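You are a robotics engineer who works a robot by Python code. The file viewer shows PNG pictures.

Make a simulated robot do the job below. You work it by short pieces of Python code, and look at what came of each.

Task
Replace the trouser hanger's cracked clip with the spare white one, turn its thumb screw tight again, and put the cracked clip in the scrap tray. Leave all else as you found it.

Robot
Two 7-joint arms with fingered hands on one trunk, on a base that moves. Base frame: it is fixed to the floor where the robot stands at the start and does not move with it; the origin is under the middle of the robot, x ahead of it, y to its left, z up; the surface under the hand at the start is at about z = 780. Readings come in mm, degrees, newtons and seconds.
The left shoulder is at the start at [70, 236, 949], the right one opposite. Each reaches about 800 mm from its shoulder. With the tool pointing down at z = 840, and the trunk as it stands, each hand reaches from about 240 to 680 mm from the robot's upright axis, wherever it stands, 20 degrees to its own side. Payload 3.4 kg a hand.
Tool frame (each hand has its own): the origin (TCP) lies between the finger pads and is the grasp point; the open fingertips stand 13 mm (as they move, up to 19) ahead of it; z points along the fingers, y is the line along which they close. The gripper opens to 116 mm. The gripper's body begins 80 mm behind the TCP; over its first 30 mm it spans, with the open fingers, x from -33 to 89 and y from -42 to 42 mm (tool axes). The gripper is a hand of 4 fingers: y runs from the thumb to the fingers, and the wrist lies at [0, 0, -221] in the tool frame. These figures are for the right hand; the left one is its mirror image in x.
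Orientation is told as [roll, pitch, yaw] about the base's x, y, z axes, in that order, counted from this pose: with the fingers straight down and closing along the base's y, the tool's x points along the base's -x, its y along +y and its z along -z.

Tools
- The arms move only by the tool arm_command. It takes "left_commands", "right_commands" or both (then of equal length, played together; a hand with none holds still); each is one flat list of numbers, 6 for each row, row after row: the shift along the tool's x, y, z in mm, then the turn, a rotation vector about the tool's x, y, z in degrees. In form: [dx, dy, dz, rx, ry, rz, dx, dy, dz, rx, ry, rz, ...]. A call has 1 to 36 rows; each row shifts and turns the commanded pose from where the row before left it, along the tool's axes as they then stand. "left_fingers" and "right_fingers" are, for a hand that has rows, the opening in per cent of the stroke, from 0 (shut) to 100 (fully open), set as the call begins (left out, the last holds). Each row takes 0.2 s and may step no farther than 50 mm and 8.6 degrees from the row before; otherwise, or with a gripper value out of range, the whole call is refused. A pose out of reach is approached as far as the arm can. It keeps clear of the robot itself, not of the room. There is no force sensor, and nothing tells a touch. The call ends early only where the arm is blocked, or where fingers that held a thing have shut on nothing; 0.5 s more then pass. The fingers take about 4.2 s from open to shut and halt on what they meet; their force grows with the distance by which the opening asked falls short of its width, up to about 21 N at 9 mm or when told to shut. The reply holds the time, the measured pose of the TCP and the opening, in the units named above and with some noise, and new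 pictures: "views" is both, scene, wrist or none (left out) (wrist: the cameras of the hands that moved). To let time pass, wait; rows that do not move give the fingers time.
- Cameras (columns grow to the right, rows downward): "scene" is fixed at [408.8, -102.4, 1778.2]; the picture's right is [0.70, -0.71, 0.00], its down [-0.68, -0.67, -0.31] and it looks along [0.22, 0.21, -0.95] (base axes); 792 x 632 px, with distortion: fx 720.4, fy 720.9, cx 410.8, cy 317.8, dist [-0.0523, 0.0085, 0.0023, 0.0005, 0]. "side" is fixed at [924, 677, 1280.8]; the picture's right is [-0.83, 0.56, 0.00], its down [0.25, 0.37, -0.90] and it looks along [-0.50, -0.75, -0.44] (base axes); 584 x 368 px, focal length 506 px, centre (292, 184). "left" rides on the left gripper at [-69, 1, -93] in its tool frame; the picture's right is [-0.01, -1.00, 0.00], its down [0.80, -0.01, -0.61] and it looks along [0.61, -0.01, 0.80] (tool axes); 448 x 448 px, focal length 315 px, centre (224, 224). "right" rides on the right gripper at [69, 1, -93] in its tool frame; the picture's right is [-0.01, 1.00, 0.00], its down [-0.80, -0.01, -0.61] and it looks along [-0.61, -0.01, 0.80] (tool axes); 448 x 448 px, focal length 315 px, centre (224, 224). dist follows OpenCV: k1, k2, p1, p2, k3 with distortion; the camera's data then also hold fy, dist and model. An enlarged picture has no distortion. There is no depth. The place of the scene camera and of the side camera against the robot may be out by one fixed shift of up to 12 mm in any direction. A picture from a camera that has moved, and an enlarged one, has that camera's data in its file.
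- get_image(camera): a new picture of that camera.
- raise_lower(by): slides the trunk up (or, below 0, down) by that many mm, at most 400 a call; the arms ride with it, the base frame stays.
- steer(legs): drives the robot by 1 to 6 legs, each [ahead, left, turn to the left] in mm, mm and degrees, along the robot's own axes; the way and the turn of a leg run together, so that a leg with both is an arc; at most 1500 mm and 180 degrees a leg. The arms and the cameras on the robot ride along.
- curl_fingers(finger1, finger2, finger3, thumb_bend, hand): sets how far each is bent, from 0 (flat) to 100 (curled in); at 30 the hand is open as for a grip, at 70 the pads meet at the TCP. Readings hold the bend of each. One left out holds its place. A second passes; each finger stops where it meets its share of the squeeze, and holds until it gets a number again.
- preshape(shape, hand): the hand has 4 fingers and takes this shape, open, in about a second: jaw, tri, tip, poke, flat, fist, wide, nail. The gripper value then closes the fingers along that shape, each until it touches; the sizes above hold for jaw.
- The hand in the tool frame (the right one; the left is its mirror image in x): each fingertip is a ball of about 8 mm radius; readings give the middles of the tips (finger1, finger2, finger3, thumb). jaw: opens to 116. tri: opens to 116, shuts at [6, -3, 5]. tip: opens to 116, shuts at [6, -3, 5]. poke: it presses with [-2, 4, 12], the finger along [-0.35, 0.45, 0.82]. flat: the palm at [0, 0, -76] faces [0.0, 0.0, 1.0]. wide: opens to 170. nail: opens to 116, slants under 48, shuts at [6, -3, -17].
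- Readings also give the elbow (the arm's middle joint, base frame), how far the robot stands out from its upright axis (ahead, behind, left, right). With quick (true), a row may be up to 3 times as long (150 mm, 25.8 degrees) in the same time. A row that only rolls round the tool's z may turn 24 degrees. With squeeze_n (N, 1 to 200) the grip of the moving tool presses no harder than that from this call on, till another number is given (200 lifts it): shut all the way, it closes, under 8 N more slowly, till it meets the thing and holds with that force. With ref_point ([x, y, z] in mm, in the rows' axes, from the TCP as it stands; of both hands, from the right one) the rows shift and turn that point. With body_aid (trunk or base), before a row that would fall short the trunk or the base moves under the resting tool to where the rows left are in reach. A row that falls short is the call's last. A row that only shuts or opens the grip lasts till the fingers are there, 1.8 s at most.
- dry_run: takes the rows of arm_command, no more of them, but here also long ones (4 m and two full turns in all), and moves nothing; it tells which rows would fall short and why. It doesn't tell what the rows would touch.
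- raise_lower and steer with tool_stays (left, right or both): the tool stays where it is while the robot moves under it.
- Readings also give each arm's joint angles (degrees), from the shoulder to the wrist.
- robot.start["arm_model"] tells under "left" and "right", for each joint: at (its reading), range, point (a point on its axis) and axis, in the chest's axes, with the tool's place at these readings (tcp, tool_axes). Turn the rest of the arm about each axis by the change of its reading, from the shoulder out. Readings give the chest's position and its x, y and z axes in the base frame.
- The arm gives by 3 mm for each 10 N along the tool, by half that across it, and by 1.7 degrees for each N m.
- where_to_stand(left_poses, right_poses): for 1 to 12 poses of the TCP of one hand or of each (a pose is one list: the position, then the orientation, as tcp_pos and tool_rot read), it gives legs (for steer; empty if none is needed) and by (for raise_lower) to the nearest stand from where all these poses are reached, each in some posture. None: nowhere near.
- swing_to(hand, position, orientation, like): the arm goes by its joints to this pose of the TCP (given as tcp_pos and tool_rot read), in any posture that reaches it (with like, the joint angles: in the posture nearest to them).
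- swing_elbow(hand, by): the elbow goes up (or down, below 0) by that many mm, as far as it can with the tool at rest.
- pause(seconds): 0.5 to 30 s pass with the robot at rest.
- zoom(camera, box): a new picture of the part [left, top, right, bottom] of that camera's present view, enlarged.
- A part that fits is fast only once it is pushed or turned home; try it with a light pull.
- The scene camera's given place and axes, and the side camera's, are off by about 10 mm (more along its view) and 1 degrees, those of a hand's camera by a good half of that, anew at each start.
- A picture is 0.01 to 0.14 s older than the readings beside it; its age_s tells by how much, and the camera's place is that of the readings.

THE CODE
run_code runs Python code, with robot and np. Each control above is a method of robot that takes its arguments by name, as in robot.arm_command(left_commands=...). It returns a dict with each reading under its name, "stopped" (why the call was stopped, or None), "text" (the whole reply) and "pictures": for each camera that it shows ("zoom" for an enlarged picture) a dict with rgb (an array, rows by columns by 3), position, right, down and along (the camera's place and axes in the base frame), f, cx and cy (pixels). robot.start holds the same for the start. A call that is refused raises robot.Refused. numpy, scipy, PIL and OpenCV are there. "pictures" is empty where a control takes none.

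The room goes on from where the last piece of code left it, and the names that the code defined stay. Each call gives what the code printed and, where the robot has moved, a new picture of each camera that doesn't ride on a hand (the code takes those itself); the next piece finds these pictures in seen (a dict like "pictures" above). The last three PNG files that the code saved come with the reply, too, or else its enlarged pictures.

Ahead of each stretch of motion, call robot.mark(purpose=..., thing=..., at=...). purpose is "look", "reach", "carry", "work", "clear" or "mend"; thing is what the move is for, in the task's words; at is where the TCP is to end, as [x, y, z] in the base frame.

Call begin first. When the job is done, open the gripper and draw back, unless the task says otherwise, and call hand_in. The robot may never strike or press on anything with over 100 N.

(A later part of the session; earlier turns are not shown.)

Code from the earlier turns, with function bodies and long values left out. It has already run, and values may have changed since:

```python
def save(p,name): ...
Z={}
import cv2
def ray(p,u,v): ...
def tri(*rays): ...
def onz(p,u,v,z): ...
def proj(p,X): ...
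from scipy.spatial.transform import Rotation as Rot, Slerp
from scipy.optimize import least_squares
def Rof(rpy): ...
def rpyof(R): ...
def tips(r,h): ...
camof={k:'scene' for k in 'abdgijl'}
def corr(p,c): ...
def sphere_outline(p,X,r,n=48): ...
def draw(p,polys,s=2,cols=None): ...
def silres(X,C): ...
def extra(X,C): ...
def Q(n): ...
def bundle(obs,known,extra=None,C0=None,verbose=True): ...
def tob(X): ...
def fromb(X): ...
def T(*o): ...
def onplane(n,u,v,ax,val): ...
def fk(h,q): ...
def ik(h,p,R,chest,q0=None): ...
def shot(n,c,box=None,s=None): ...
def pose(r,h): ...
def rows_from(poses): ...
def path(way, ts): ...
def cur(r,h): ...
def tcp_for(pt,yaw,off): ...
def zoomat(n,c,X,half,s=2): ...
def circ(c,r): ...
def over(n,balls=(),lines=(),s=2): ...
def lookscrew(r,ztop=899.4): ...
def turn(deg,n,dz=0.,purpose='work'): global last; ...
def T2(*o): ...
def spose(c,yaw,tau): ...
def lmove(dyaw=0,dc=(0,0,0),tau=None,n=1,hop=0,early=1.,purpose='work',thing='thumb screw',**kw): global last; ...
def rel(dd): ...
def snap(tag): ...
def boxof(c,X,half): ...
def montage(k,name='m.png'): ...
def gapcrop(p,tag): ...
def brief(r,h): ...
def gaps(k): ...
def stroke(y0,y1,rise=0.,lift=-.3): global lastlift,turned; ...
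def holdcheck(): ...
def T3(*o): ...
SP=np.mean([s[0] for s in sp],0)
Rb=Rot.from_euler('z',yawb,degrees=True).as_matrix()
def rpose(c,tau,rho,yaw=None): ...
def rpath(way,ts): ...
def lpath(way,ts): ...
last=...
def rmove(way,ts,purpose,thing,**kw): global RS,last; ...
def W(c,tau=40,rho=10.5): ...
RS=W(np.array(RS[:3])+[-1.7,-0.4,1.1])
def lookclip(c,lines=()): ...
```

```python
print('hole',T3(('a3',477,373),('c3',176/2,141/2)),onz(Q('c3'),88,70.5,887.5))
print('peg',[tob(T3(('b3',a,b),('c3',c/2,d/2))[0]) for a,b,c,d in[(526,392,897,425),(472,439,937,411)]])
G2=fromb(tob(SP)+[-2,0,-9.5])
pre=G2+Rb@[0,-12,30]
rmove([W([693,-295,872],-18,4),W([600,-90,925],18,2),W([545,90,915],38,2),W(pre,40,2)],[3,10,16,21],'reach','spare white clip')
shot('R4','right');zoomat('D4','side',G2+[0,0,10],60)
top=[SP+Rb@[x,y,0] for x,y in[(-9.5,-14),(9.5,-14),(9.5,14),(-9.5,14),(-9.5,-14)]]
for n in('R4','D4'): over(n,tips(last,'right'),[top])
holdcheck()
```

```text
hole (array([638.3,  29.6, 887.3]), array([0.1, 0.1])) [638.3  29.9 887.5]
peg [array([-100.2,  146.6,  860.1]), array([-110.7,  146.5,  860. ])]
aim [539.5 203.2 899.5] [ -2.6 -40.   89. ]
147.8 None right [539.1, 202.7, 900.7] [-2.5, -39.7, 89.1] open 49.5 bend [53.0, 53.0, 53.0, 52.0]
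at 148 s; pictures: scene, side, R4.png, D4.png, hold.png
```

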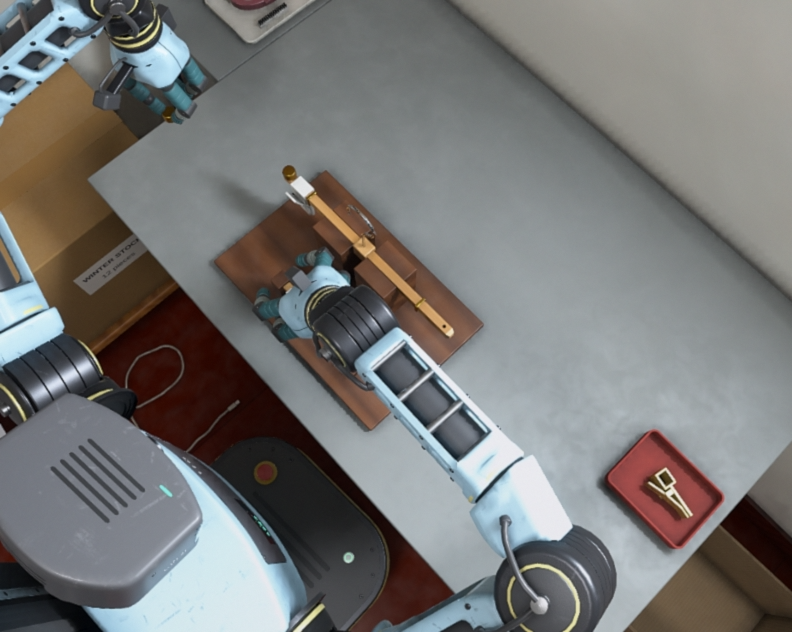

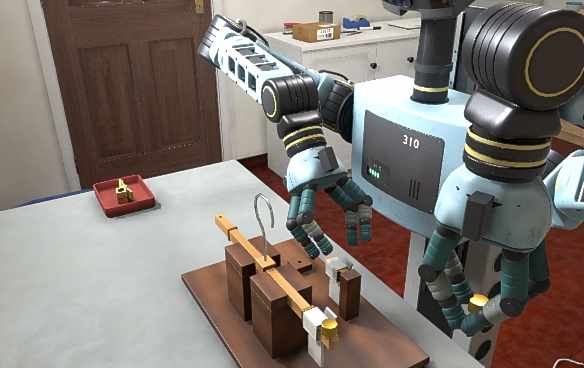

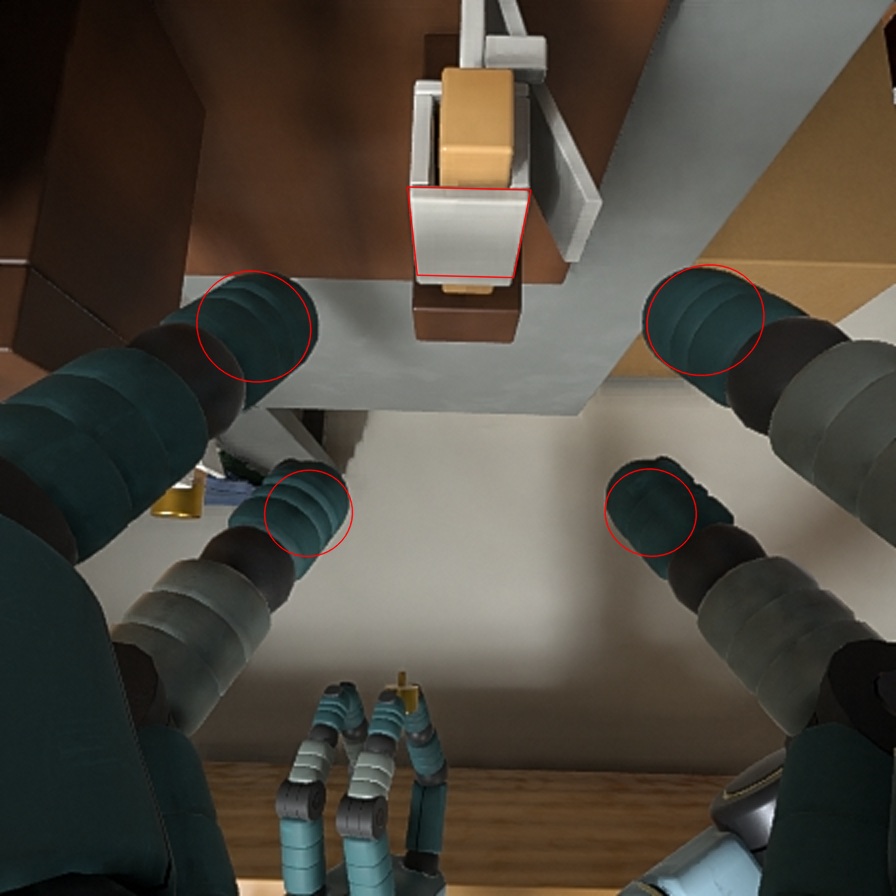

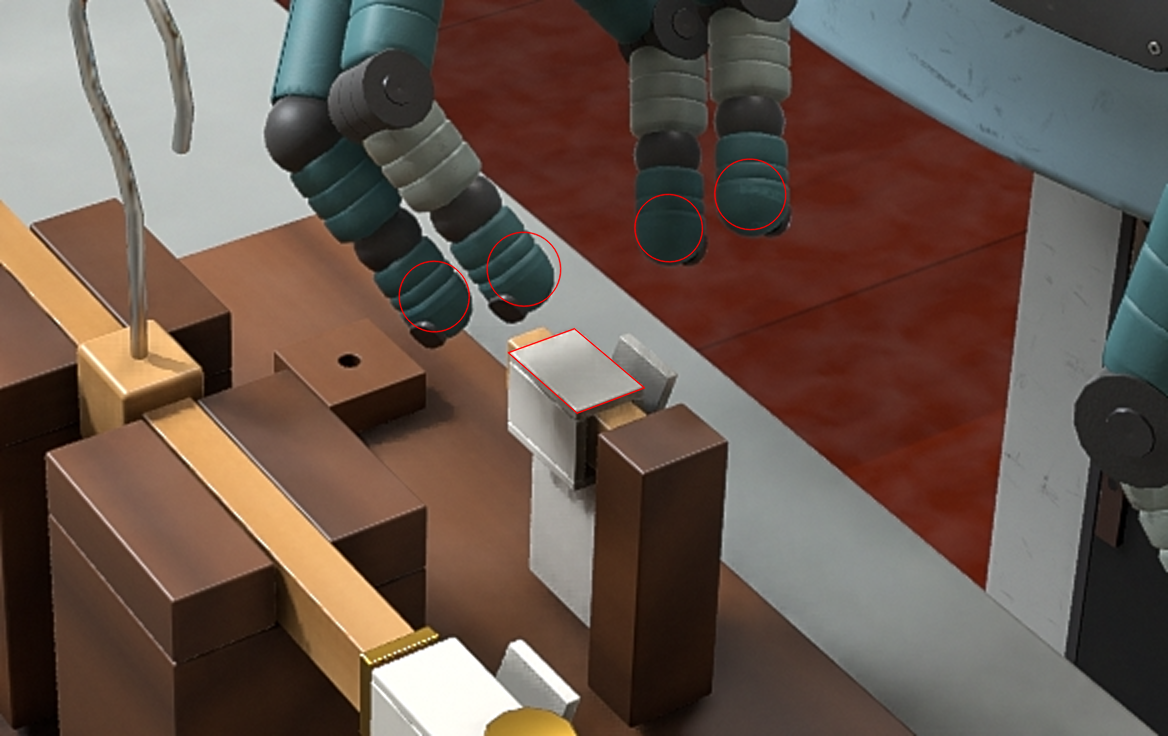

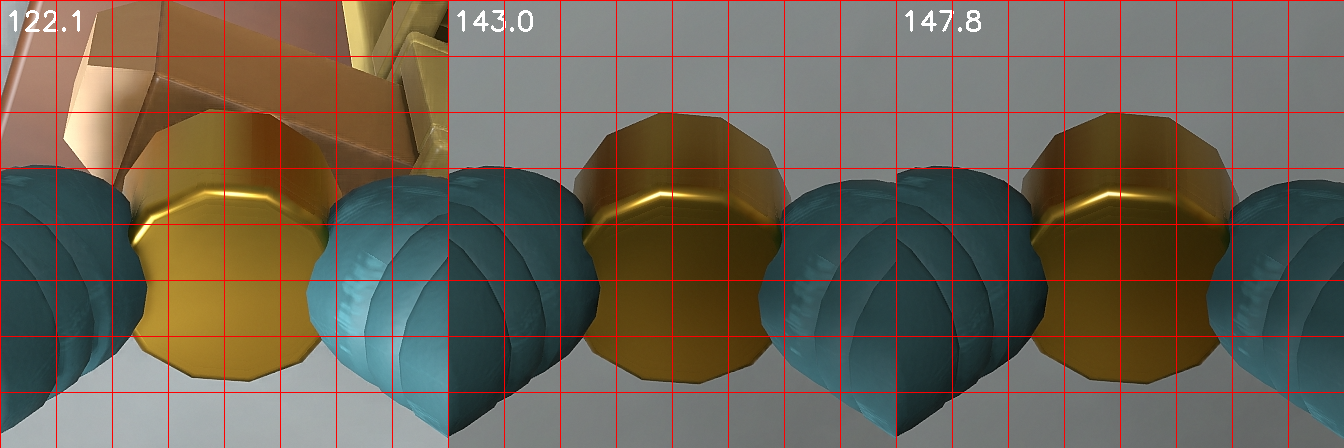

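```python
RS=W(np.array(RS[:3])+[-.4,-.4,0.7],40,2)
G2=fromb(tob(SP)+[-2.5,0,-9.5])
rmove([W(G2,40,2)],[4],'reach','spare white clip')
zoomat('R5','right',G2,150)
t=tips(last,'right');m=tob((t[0]+t[3])/2)-tob(G2);print(m)
if np.abs(m).max()<2.5:
    rmove([RS],[1],'reach','spare white clip',right_fingers=0,squeeze_n=200)
lookclip(G2)
```

```text
aim [539.5 215.2 869.5] [ -2.6 -40.   89. ]
149.1 None right [540.5, 217.6, 867.9] [-2.5, -39.7, 89.1] open 49.5 bend [53.0, 53.0, 53.0, 52.0]
[ 1.   1.8 -1.3]
aim [539.5 215.2 869.5] [ -2.6 -40.   89. ]
152.0 None right [541.0, 216.5, 867.8] [-2.5, -39.7, 89.1] open 11.9 bend [63.0, 71.0, 72.0, 64.0]
tips [-123.2  168.6  852.1] [-90.4 169.7 853.6] [-106.8  169.1  852.9] idle [-113.   198.4  876.8] [-101.7  198.   877.2]
at 152 s; pictures: scene, side, R5.png, R4.png, D4.png
```

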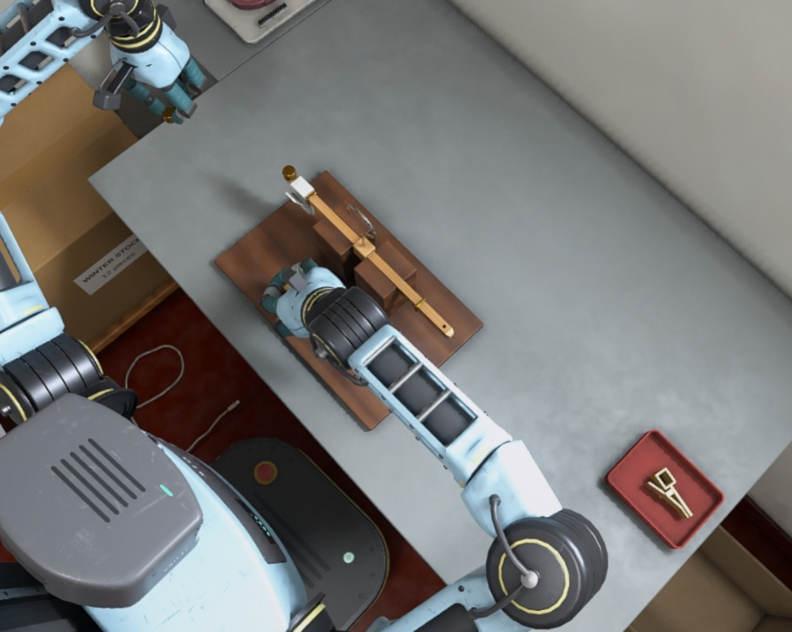

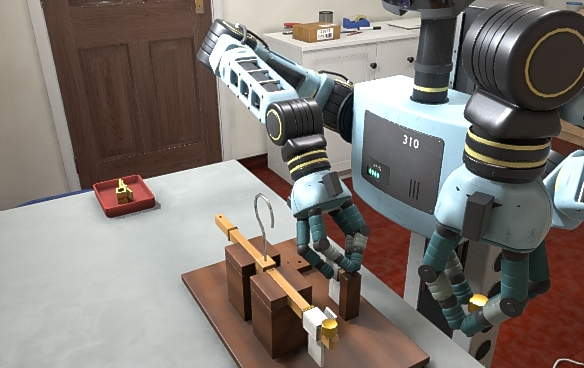

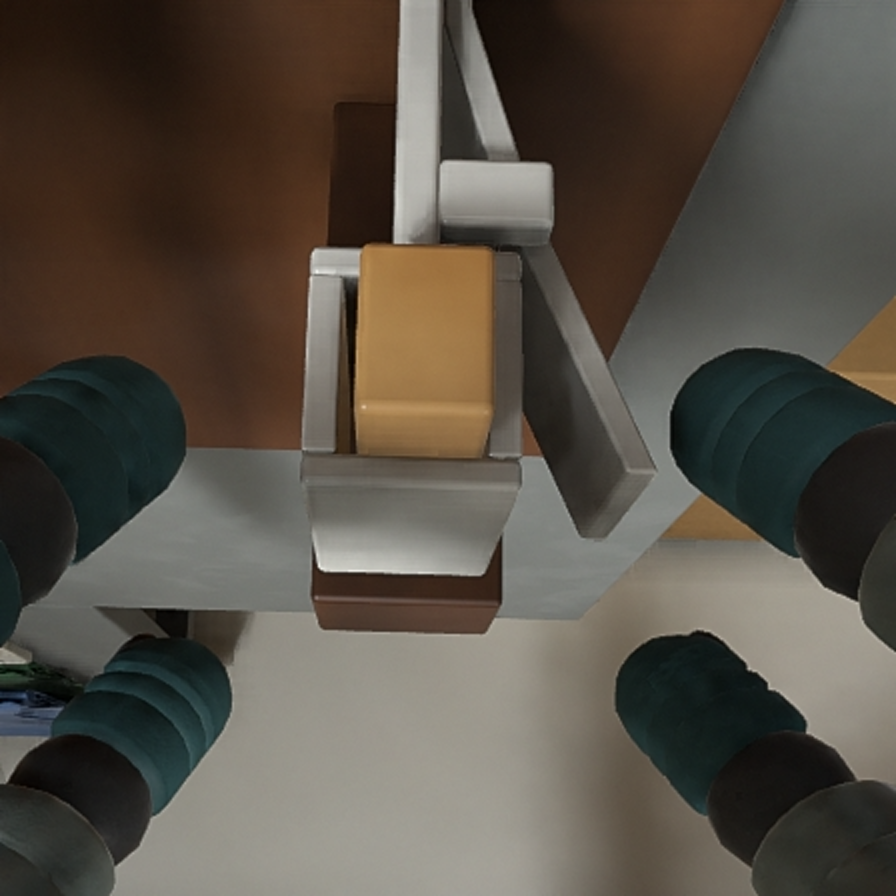

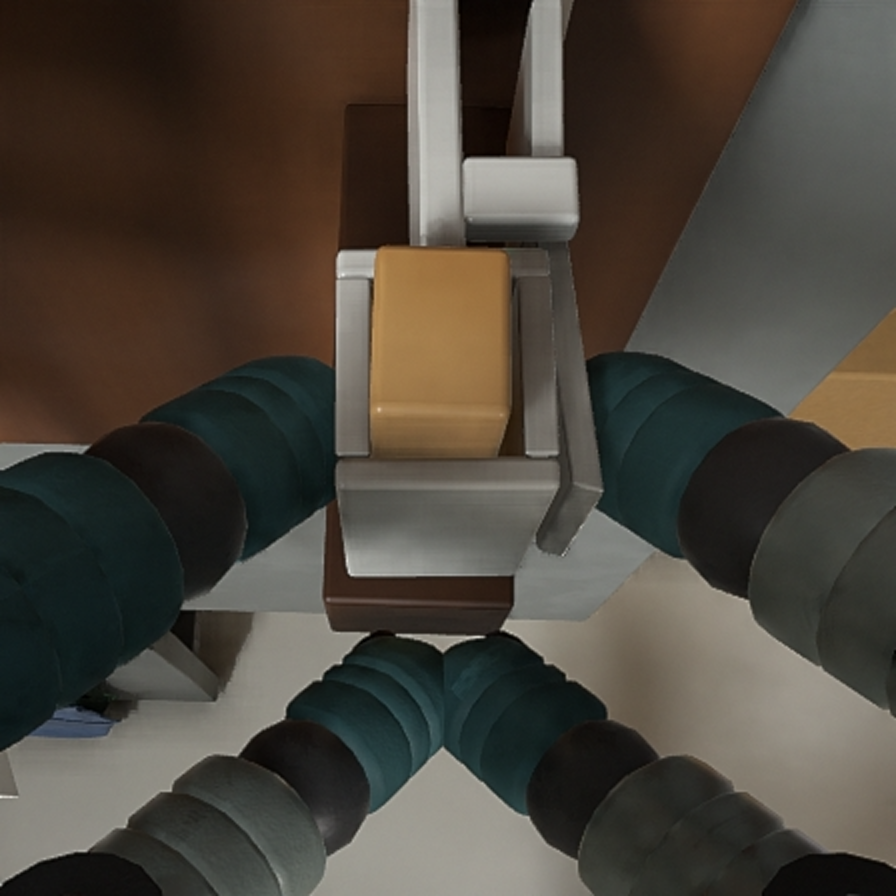

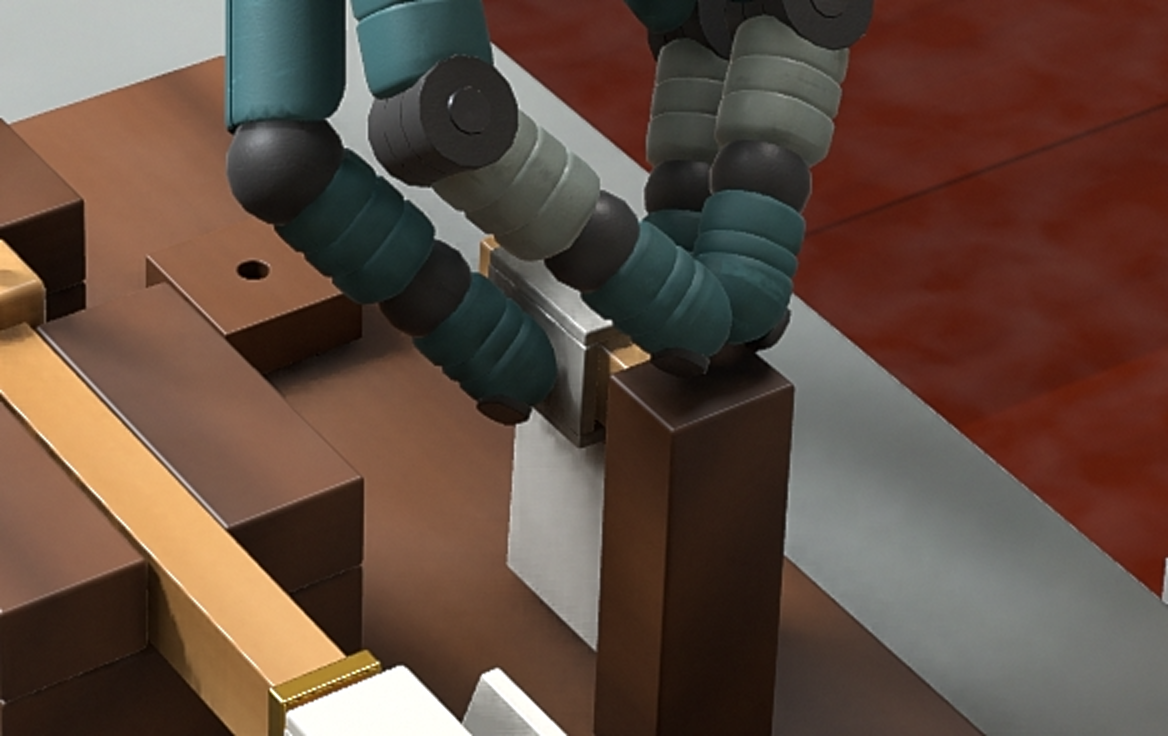

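```python
Z['R_peg']=Z['R4'];camof['R_peg']='right';Z['R_peg0']=Z['R5'];camof['R_peg0']='right';Dprev=Z['D4']['rgb']
b=tob(RS[:3])
rmove([W(fromb(b+[0.2,-16,0.7]),40,2)],[3],'carry','spare white clip')
zoomat('R4','right',RS[:3],150);zoomat('D4','side',G2+[0,0,-8],42)
```

```text
aim [539.  199.3 870.2] [ -2.6 -40.   89. ]
153.2 None right [540.2, 200.7, 869.0] [-2.5, -39.7, 89.1] open 11.6 bend [63.0, 70.0, 72.0, 64.0]
at 153 s; pictures: scene, side, R4.png, D4.png
```

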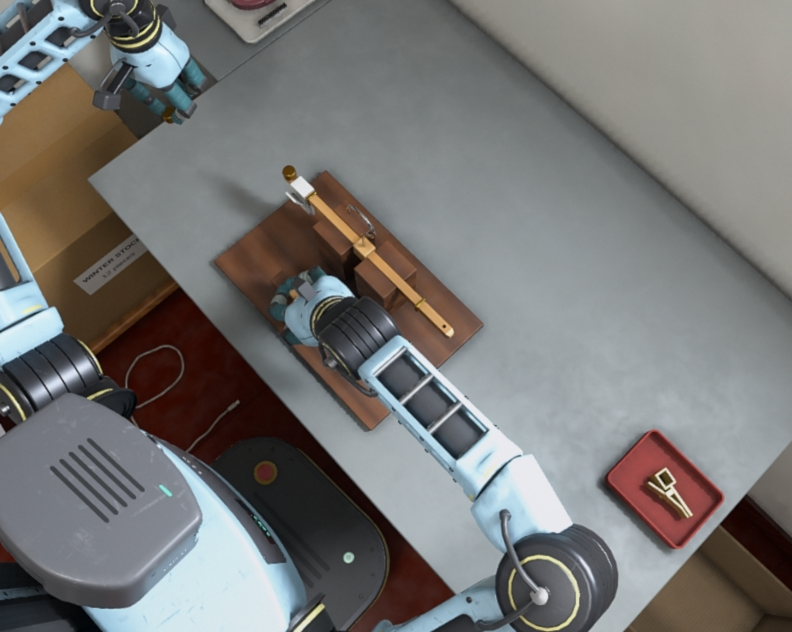

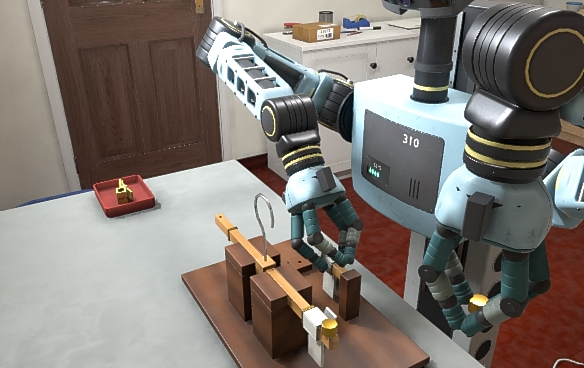

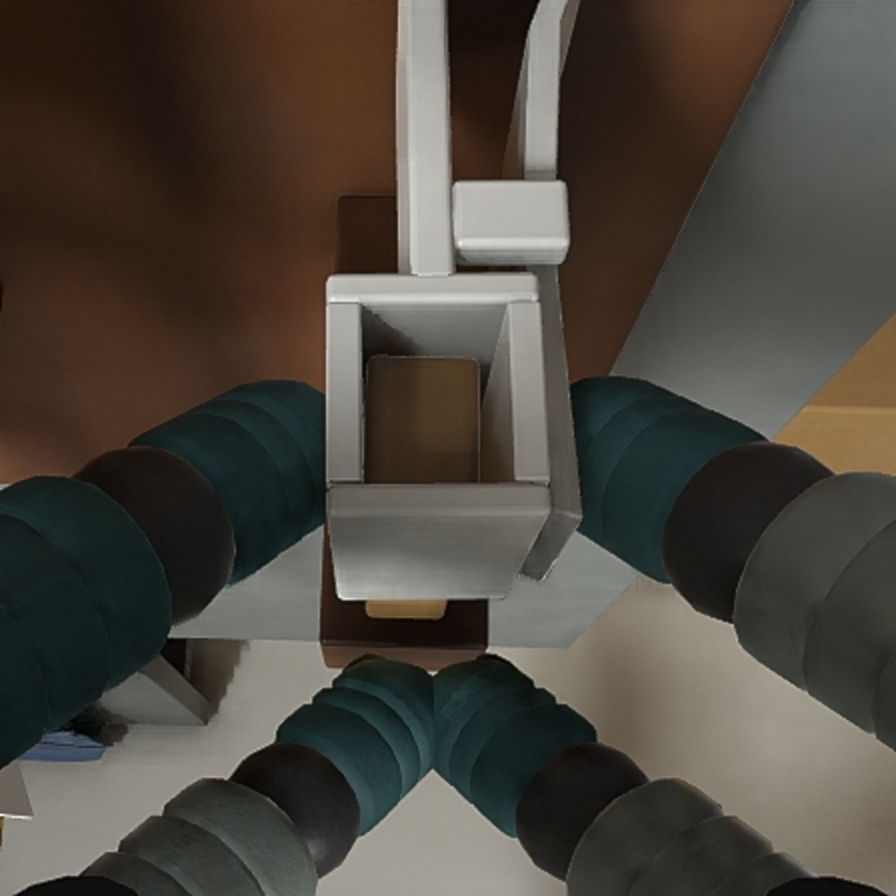

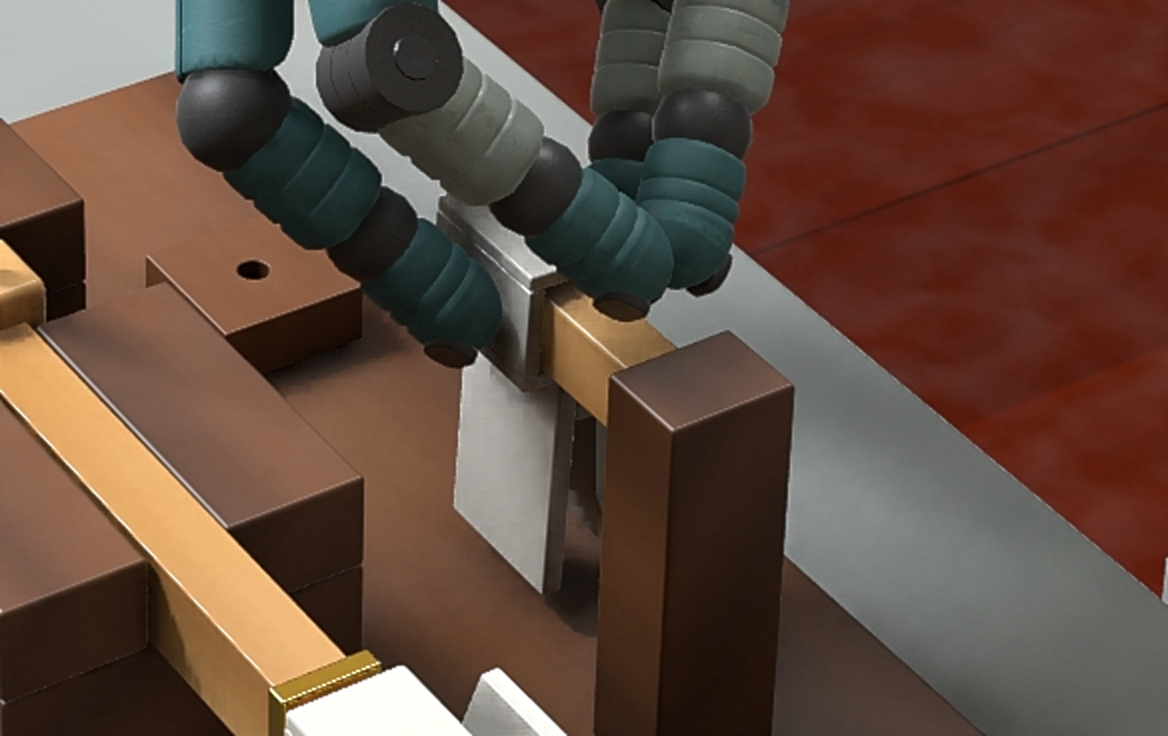

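```python
SL=np.array([[9.5,-14,-11.5],[-9.5,-14,-11.5],[9.5,-14,11.5],[-9.5,-14,11.5],[9.5,14,11.5],[-9.5,14,11.5]])
def fitclip(obsl,c0):
    def f(x):
        R=Rb@Rot.from_rotvec(x[3:],degrees=True).as_matrix();out=[]
        for n,pl,uv in obsl:
            q=Q(n)
            for p,w in zip(pl,uv):
                X=fromb(x[:3])+R@p;out+=list((proj(q,X)-np.array(w)/2)/q['f']*((X-q['position'])@q['along']))
        return out
    s=least_squares(f,np.r_[tob(c0),0,0,0]);return s.x,np.abs(s.fun).max()
print(fitclip([('R_peg0',SL,[(311,248),(521,253),(301,488),(522,490),(316,572),(487,576)])],G2))
print(fitclip([('R4',SL,[(327,274),(539,275),(328,516),(552,514),(335,599),(510,599)])],RS[:3]),tob(RS[:3]))
```

```text
(array([-102.8,  171.5,  850.4,   -0.2,   -0.6,   -0.7]), np.float64(0.3223576075267026))
(array([-104.7,  155.7,  853.4,   -0.4,   -2.2,   -0.3]), np.float64(0.4809379995570112)) [-106.5  152.5  854.1]
at 153 s; pictures: none, as the robot has not moved
```

```python
b=tob(RS[:3])
rmove([W(fromb([b[0],125,b[2]+.3]),40,2),W(fromb([-104,98,880]),40,1.5),W(fromb([-78,-5,884]),40,.5),W(fromb([-35,-42,882]),40,.3),W(fromb([-0.2,-36.5,881]),40,.3)],[4,7,12,15,19],'carry','spare white clip')
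zoomat('R4','right',RS[:3],150);zoomat('D4','side',fromb([0,-15,872]),32);zoomat('S4','scene',fromb([0,-10,885]),45,1)
```

```text
aim [636.6   5.4 897. ] [ -0.4 -40.   87.5]
157.5 None right [638.1, 5.3, 896.4] [-0.2, -39.9, 87.7] open 10.9 bend [63.0, 70.0, 72.0, 65.0]
at 158 s; pictures: scene, side, R4.png, D4.png, S4.png
```

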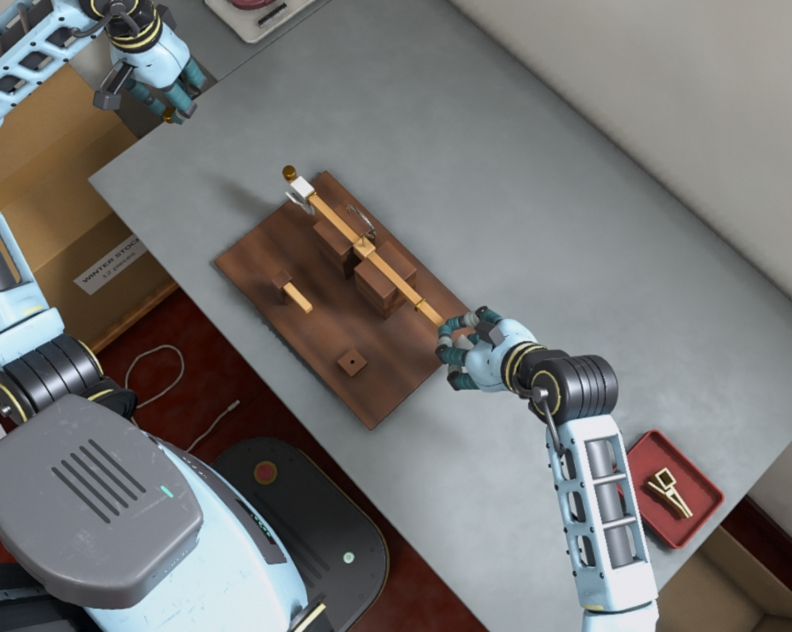

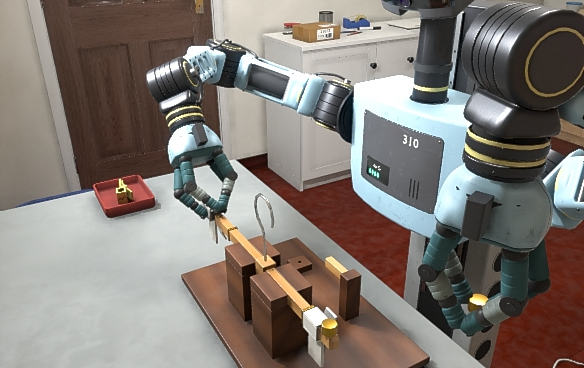

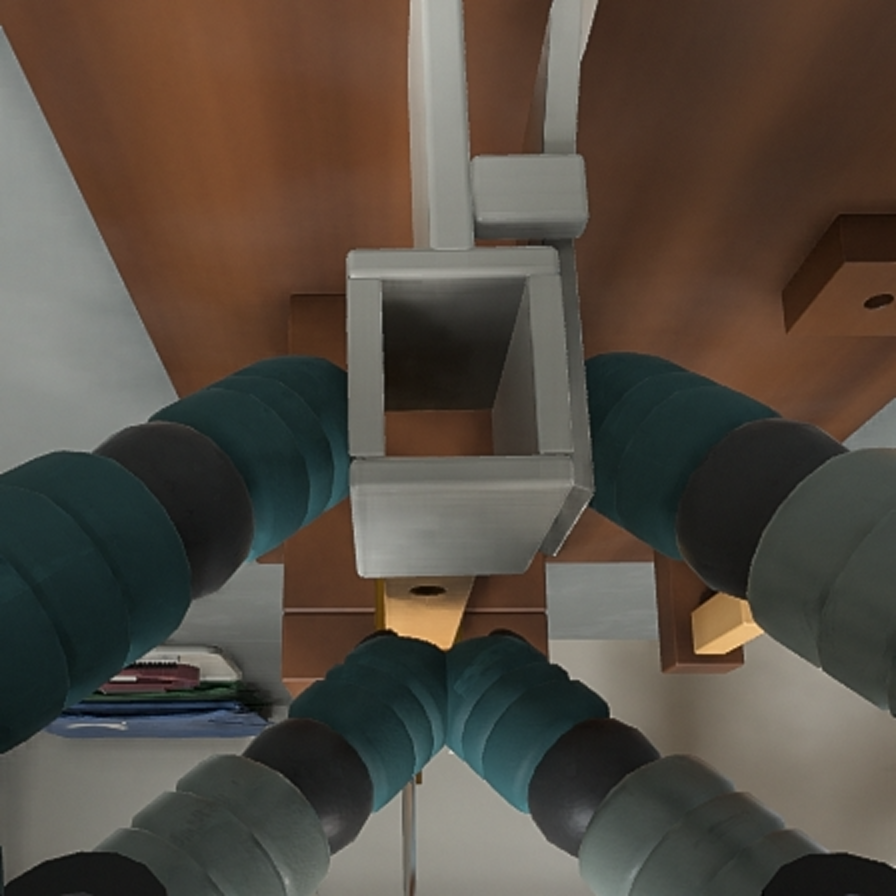

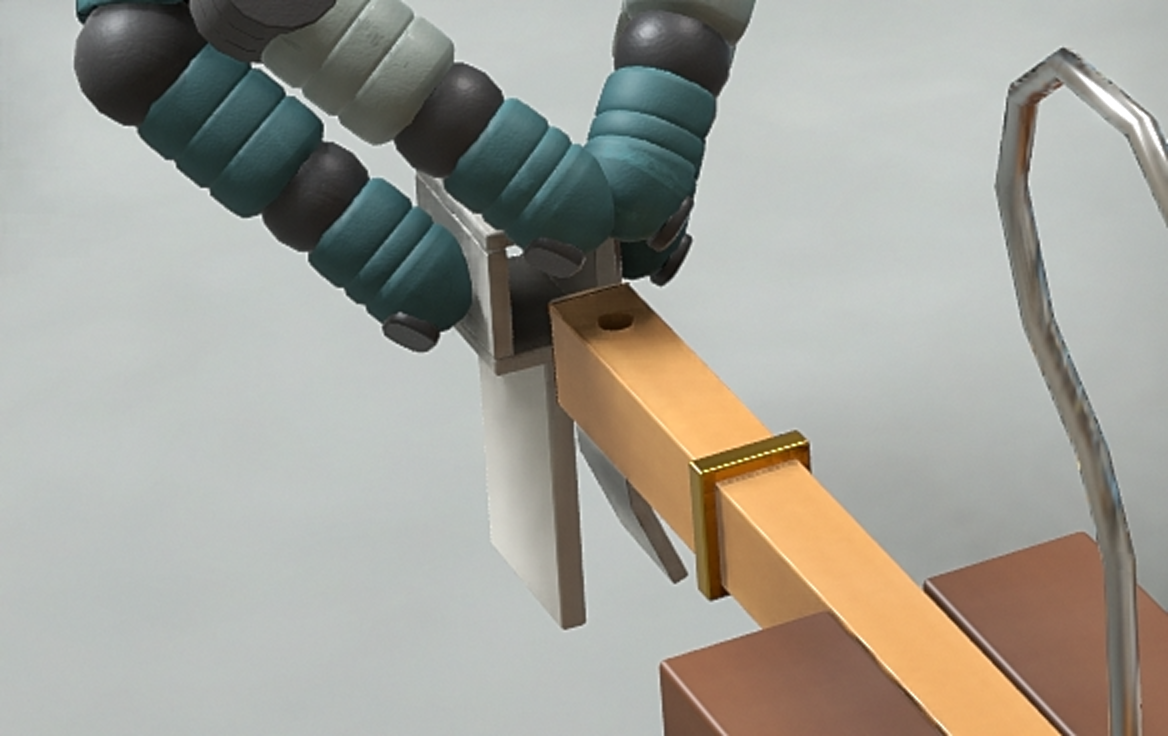

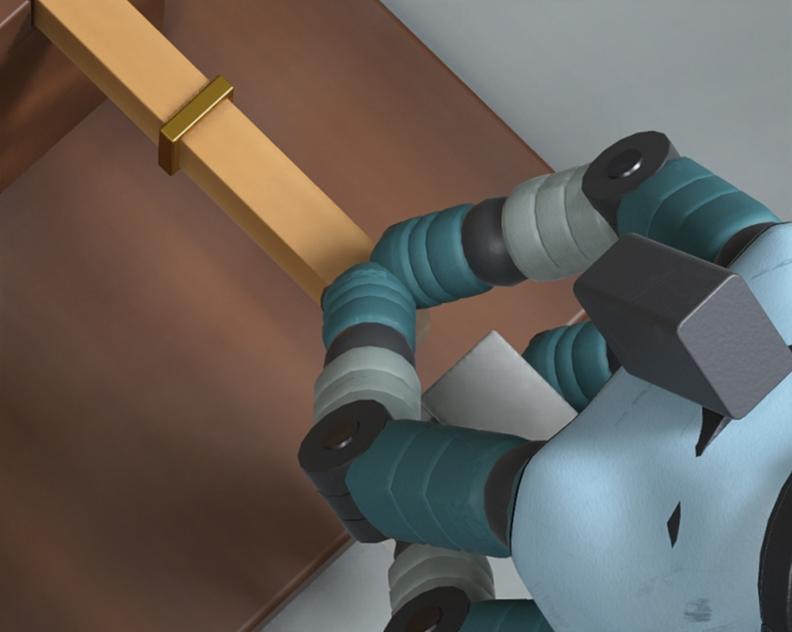

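```python
X,e=T3(('D4',487/2,236/2),('S4',493,331));print('far top inner',tob(X),e)
print('hole',tob(onz(Q('D4'),615/2,321/2,887.4)),tob(T2(('D4',615,321),('R4',428,591))[0]))
print('near top inner',tob(onz(Q('S4'),421,398,X[2])))
print(fitclip([('R4',SL,[(347,250),(556,247),(350,490),(573,486),(358,578),(528,575)])],RS[:3]),tob(RS[:3]))
print('hole R4',onplane('R4',428/2,591/2,1,-0.7))
print(fitclip([('D4',[[9.5,14,11.5],[9.5,14,-11.5],[9.5,-14,11.5],[0.1,11,-58.5],[-3.6,11,-58.5]],[(487,236),(496,375),(416,173),(562,630),(585,624)]),('S4',[[9.5,14,11.5],[-9.5,14,11.5]],[(986,662),(842,796)])],RS[:3]))
holdcheck()
```

```text
far top inner [  8.7 -25.2 891.8] [0.2 0.2]
hole [ -0.   -0.9 887.4] [  0.2  -0.9 887.3]
near top inner [ -9.5 -25.2 891.8]
(array([ -0.2, -36.2, 879.2,   0.6,  -1.2,  -0.2]), np.float64(0.1941733810260757)) [ -0.2 -36.5 881. ]
hole R4 [  0.5  -0.7 887.1]
(array([ -0.3, -39.1, 879.9,  -0.6,  -1.1,   0.2]), np.float64(2.406157183431389))
at 158 s; pictures: hold.png
```

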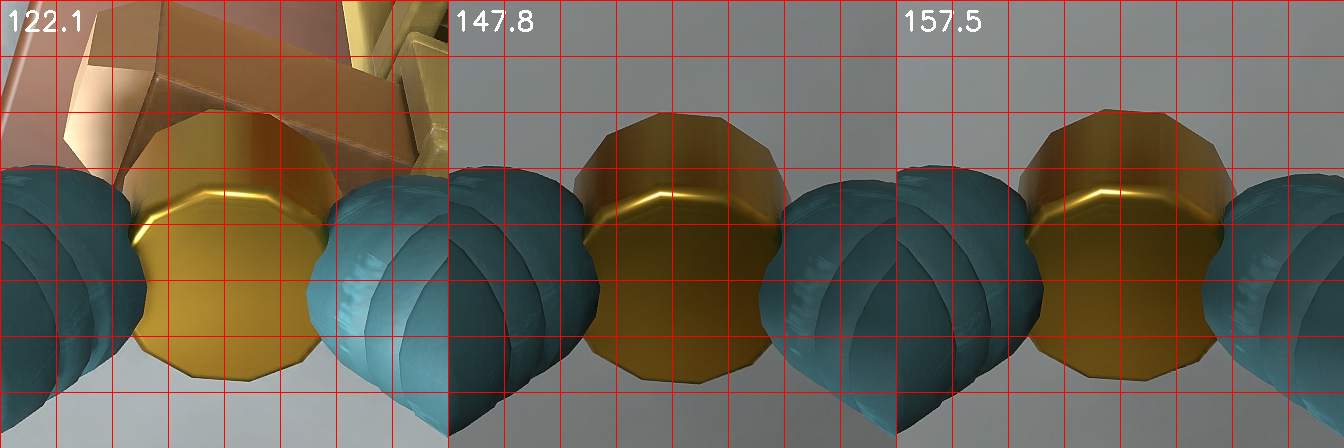

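```python
rmove([W(fromb([0.3,-28,880.3]),40,0),W(fromb([0.3,-8,880.3]),40,0)],[2,7],'work','spare white clip')
zoomat('R4','right',RS[:3],150);zoomat('D4','side',fromb([0,-15,872]),32)
```

```text
aim [638.6  33.8 896.3] [  0.  -40.   87.3]
159.4 None right [640.7, 35.1, 894.8] [0.3, -40.3, 87.2] open 10.7 bend [63.0, 70.0, 72.0, 65.0]
at 159 s; pictures: scene, side, R4.png, D4.png
```

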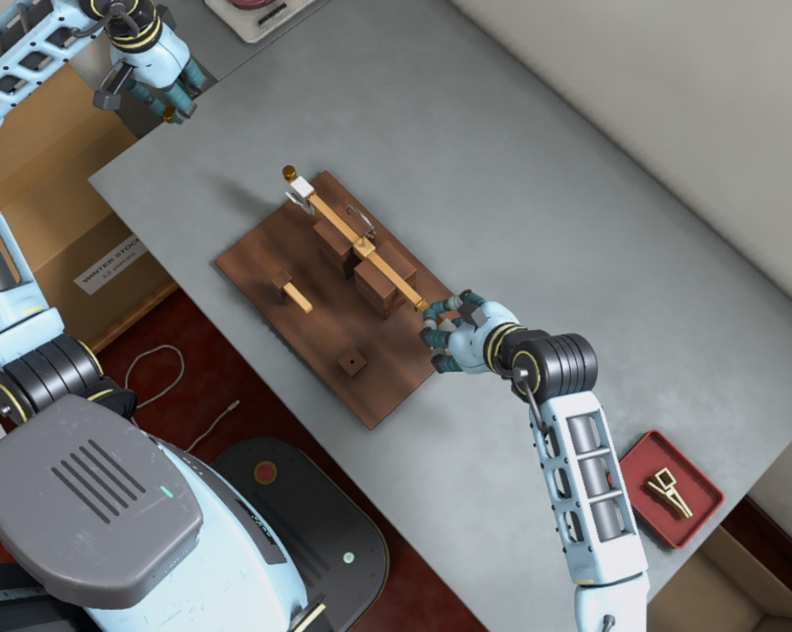

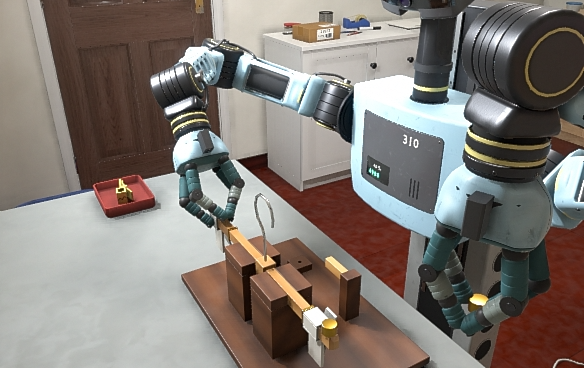

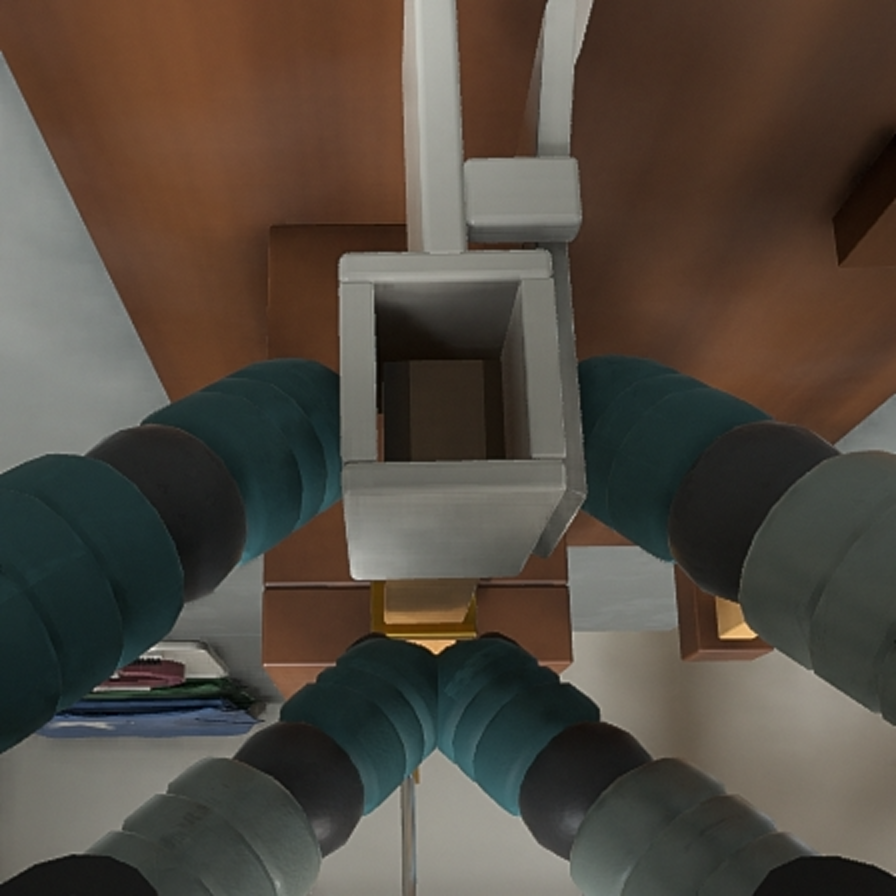

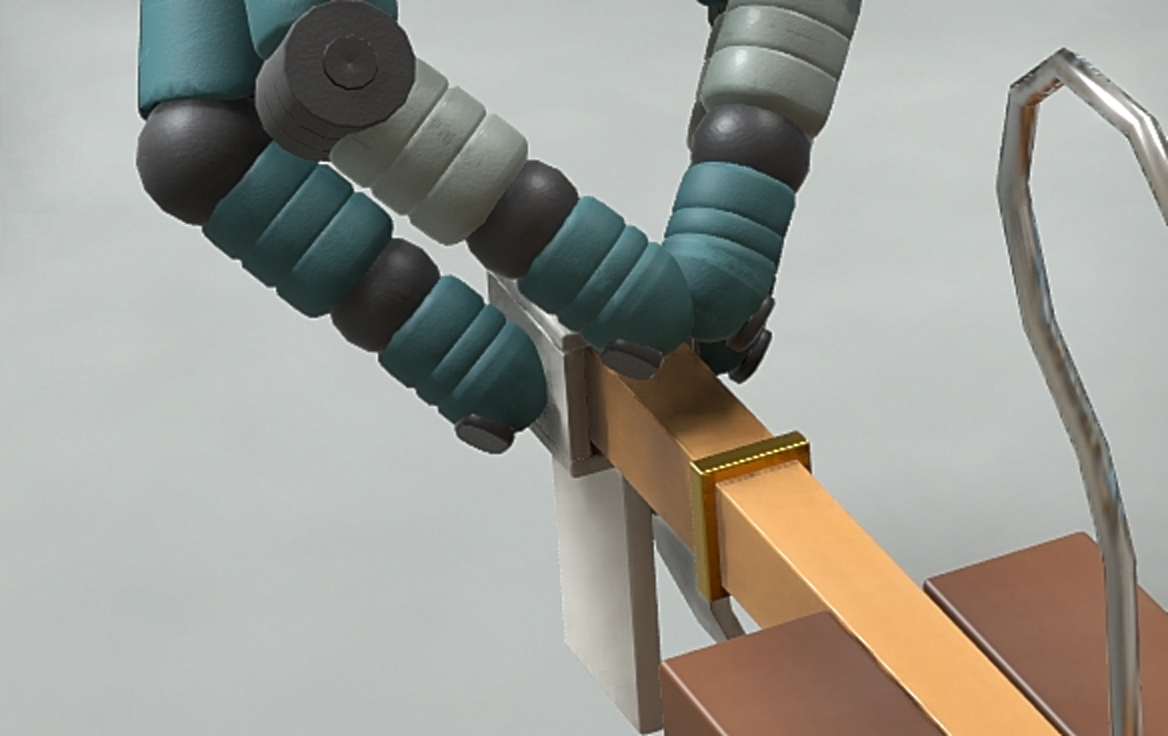

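```python
print(onplane('D4',564/2,336/2,0,9.3))
rmove([W(fromb([0.2,29.5,880.3]),40,0)],[6],'work','spare white clip')
zoomat('R4','right',RS[:3],150);zoomat('D4','side',fromb([0,-15,872]),32);zoomat('S4','scene',fromb([0,30,885]),45,1)
```

```text
[  9.3   3.7 890.1]
aim [640.2  71.3 896.3] [  0.  -40.   87.3]
160.9 None right [641.3, 71.1, 894.3] [0.2, -40.3, 87.3] open 10.7 bend [63.0, 70.0, 72.0, 65.0]
at 161 s; pictures: scene, side, R4.png, D4.png, S4.png
```

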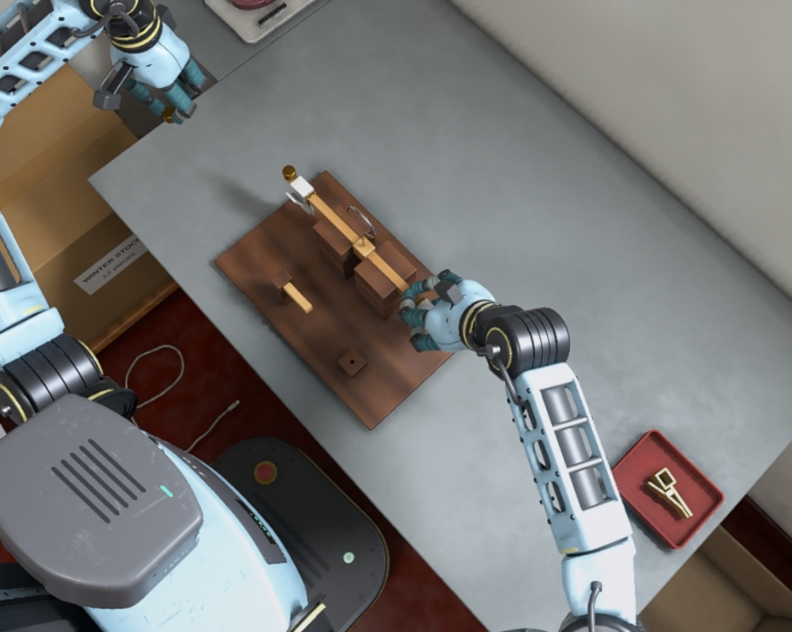

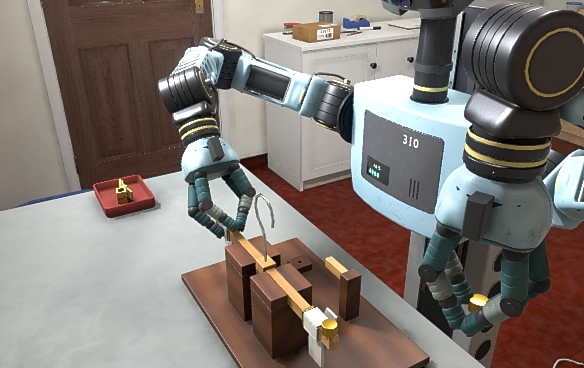

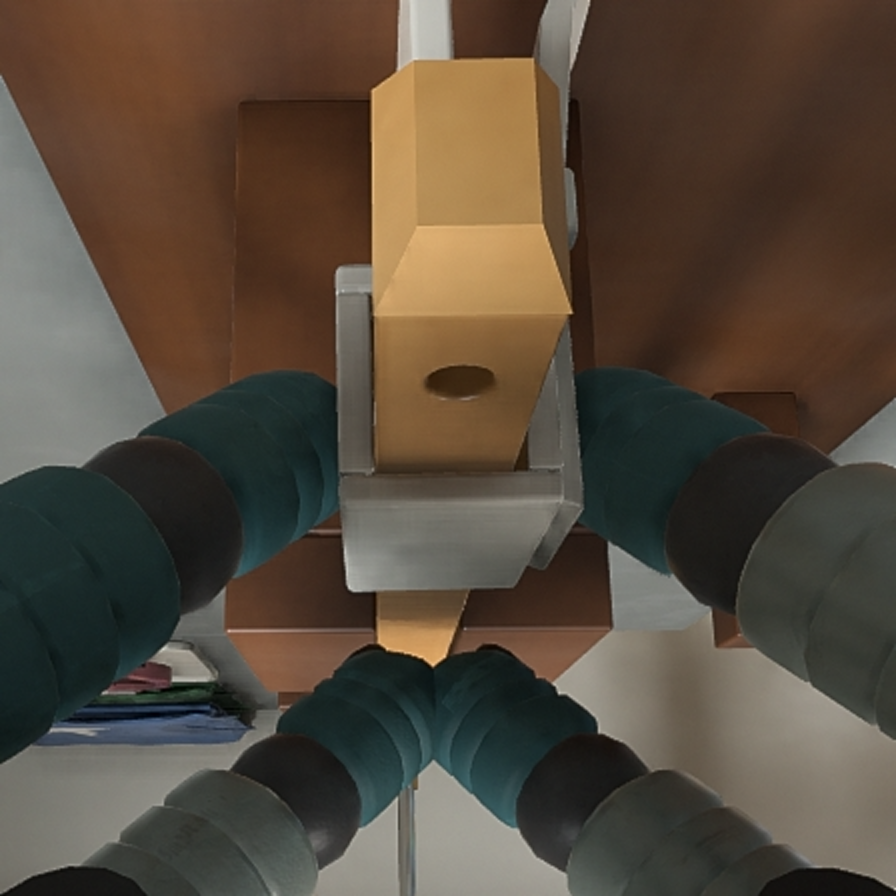

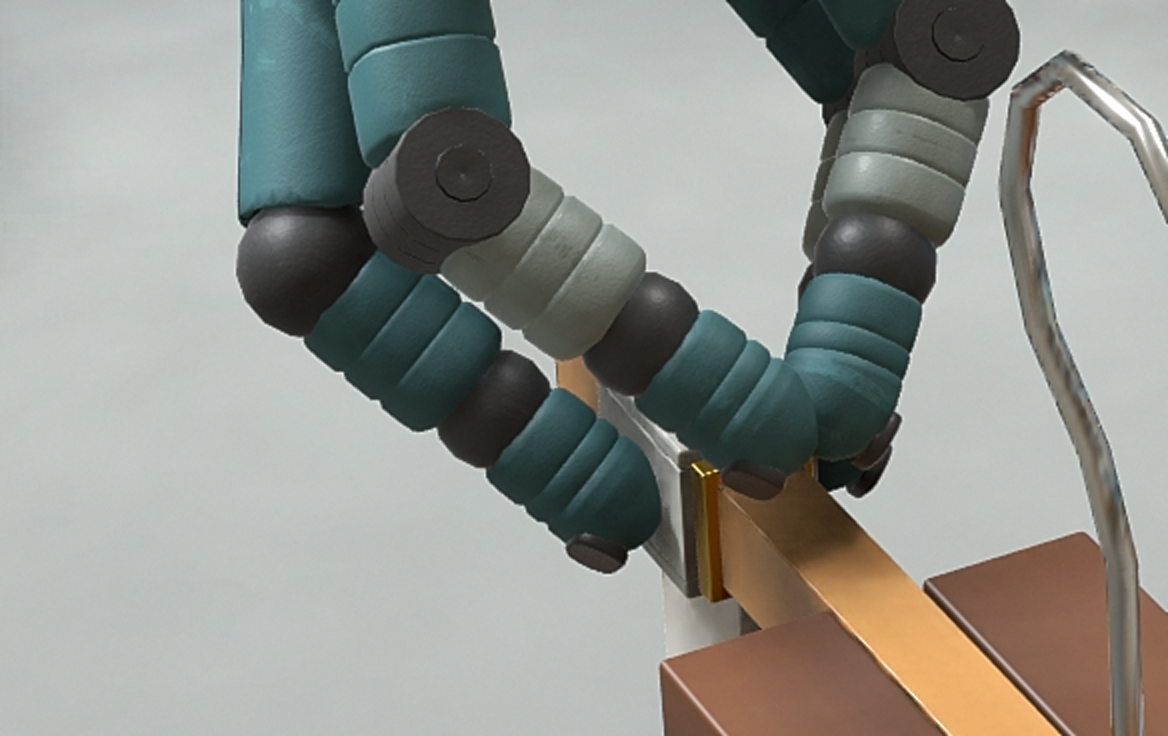

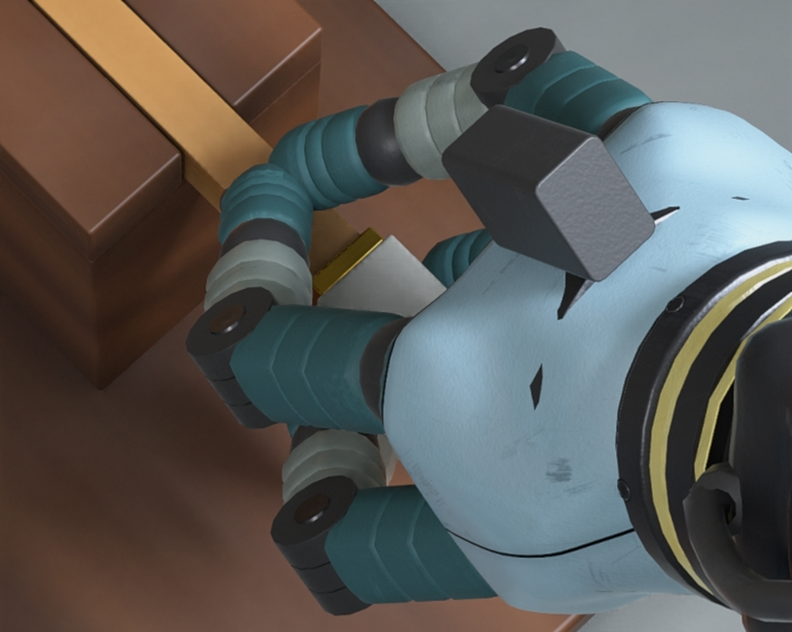

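```python
b=tob(RS[:3]);e=W(fromb(b+[-2.8,0,0]),40,0)
rmove([e,e],[3,7],'clear','spare white clip',right_fingers=48)
zoomat('R4','right',RS[:3],150);zoomat('D4','side',fromb([0,15,880]),32)
```

```text
aim [637.4  71.4 896.3] [  0.  -40.   87.3]
162.4 None right [639.2, 72.4, 894.9] [0.2, -40.3, 87.3] open 55.3 bend [51.0, 51.0, 51.0, 51.0]
at 162 s; pictures: scene, side, R4.png, D4.png
```

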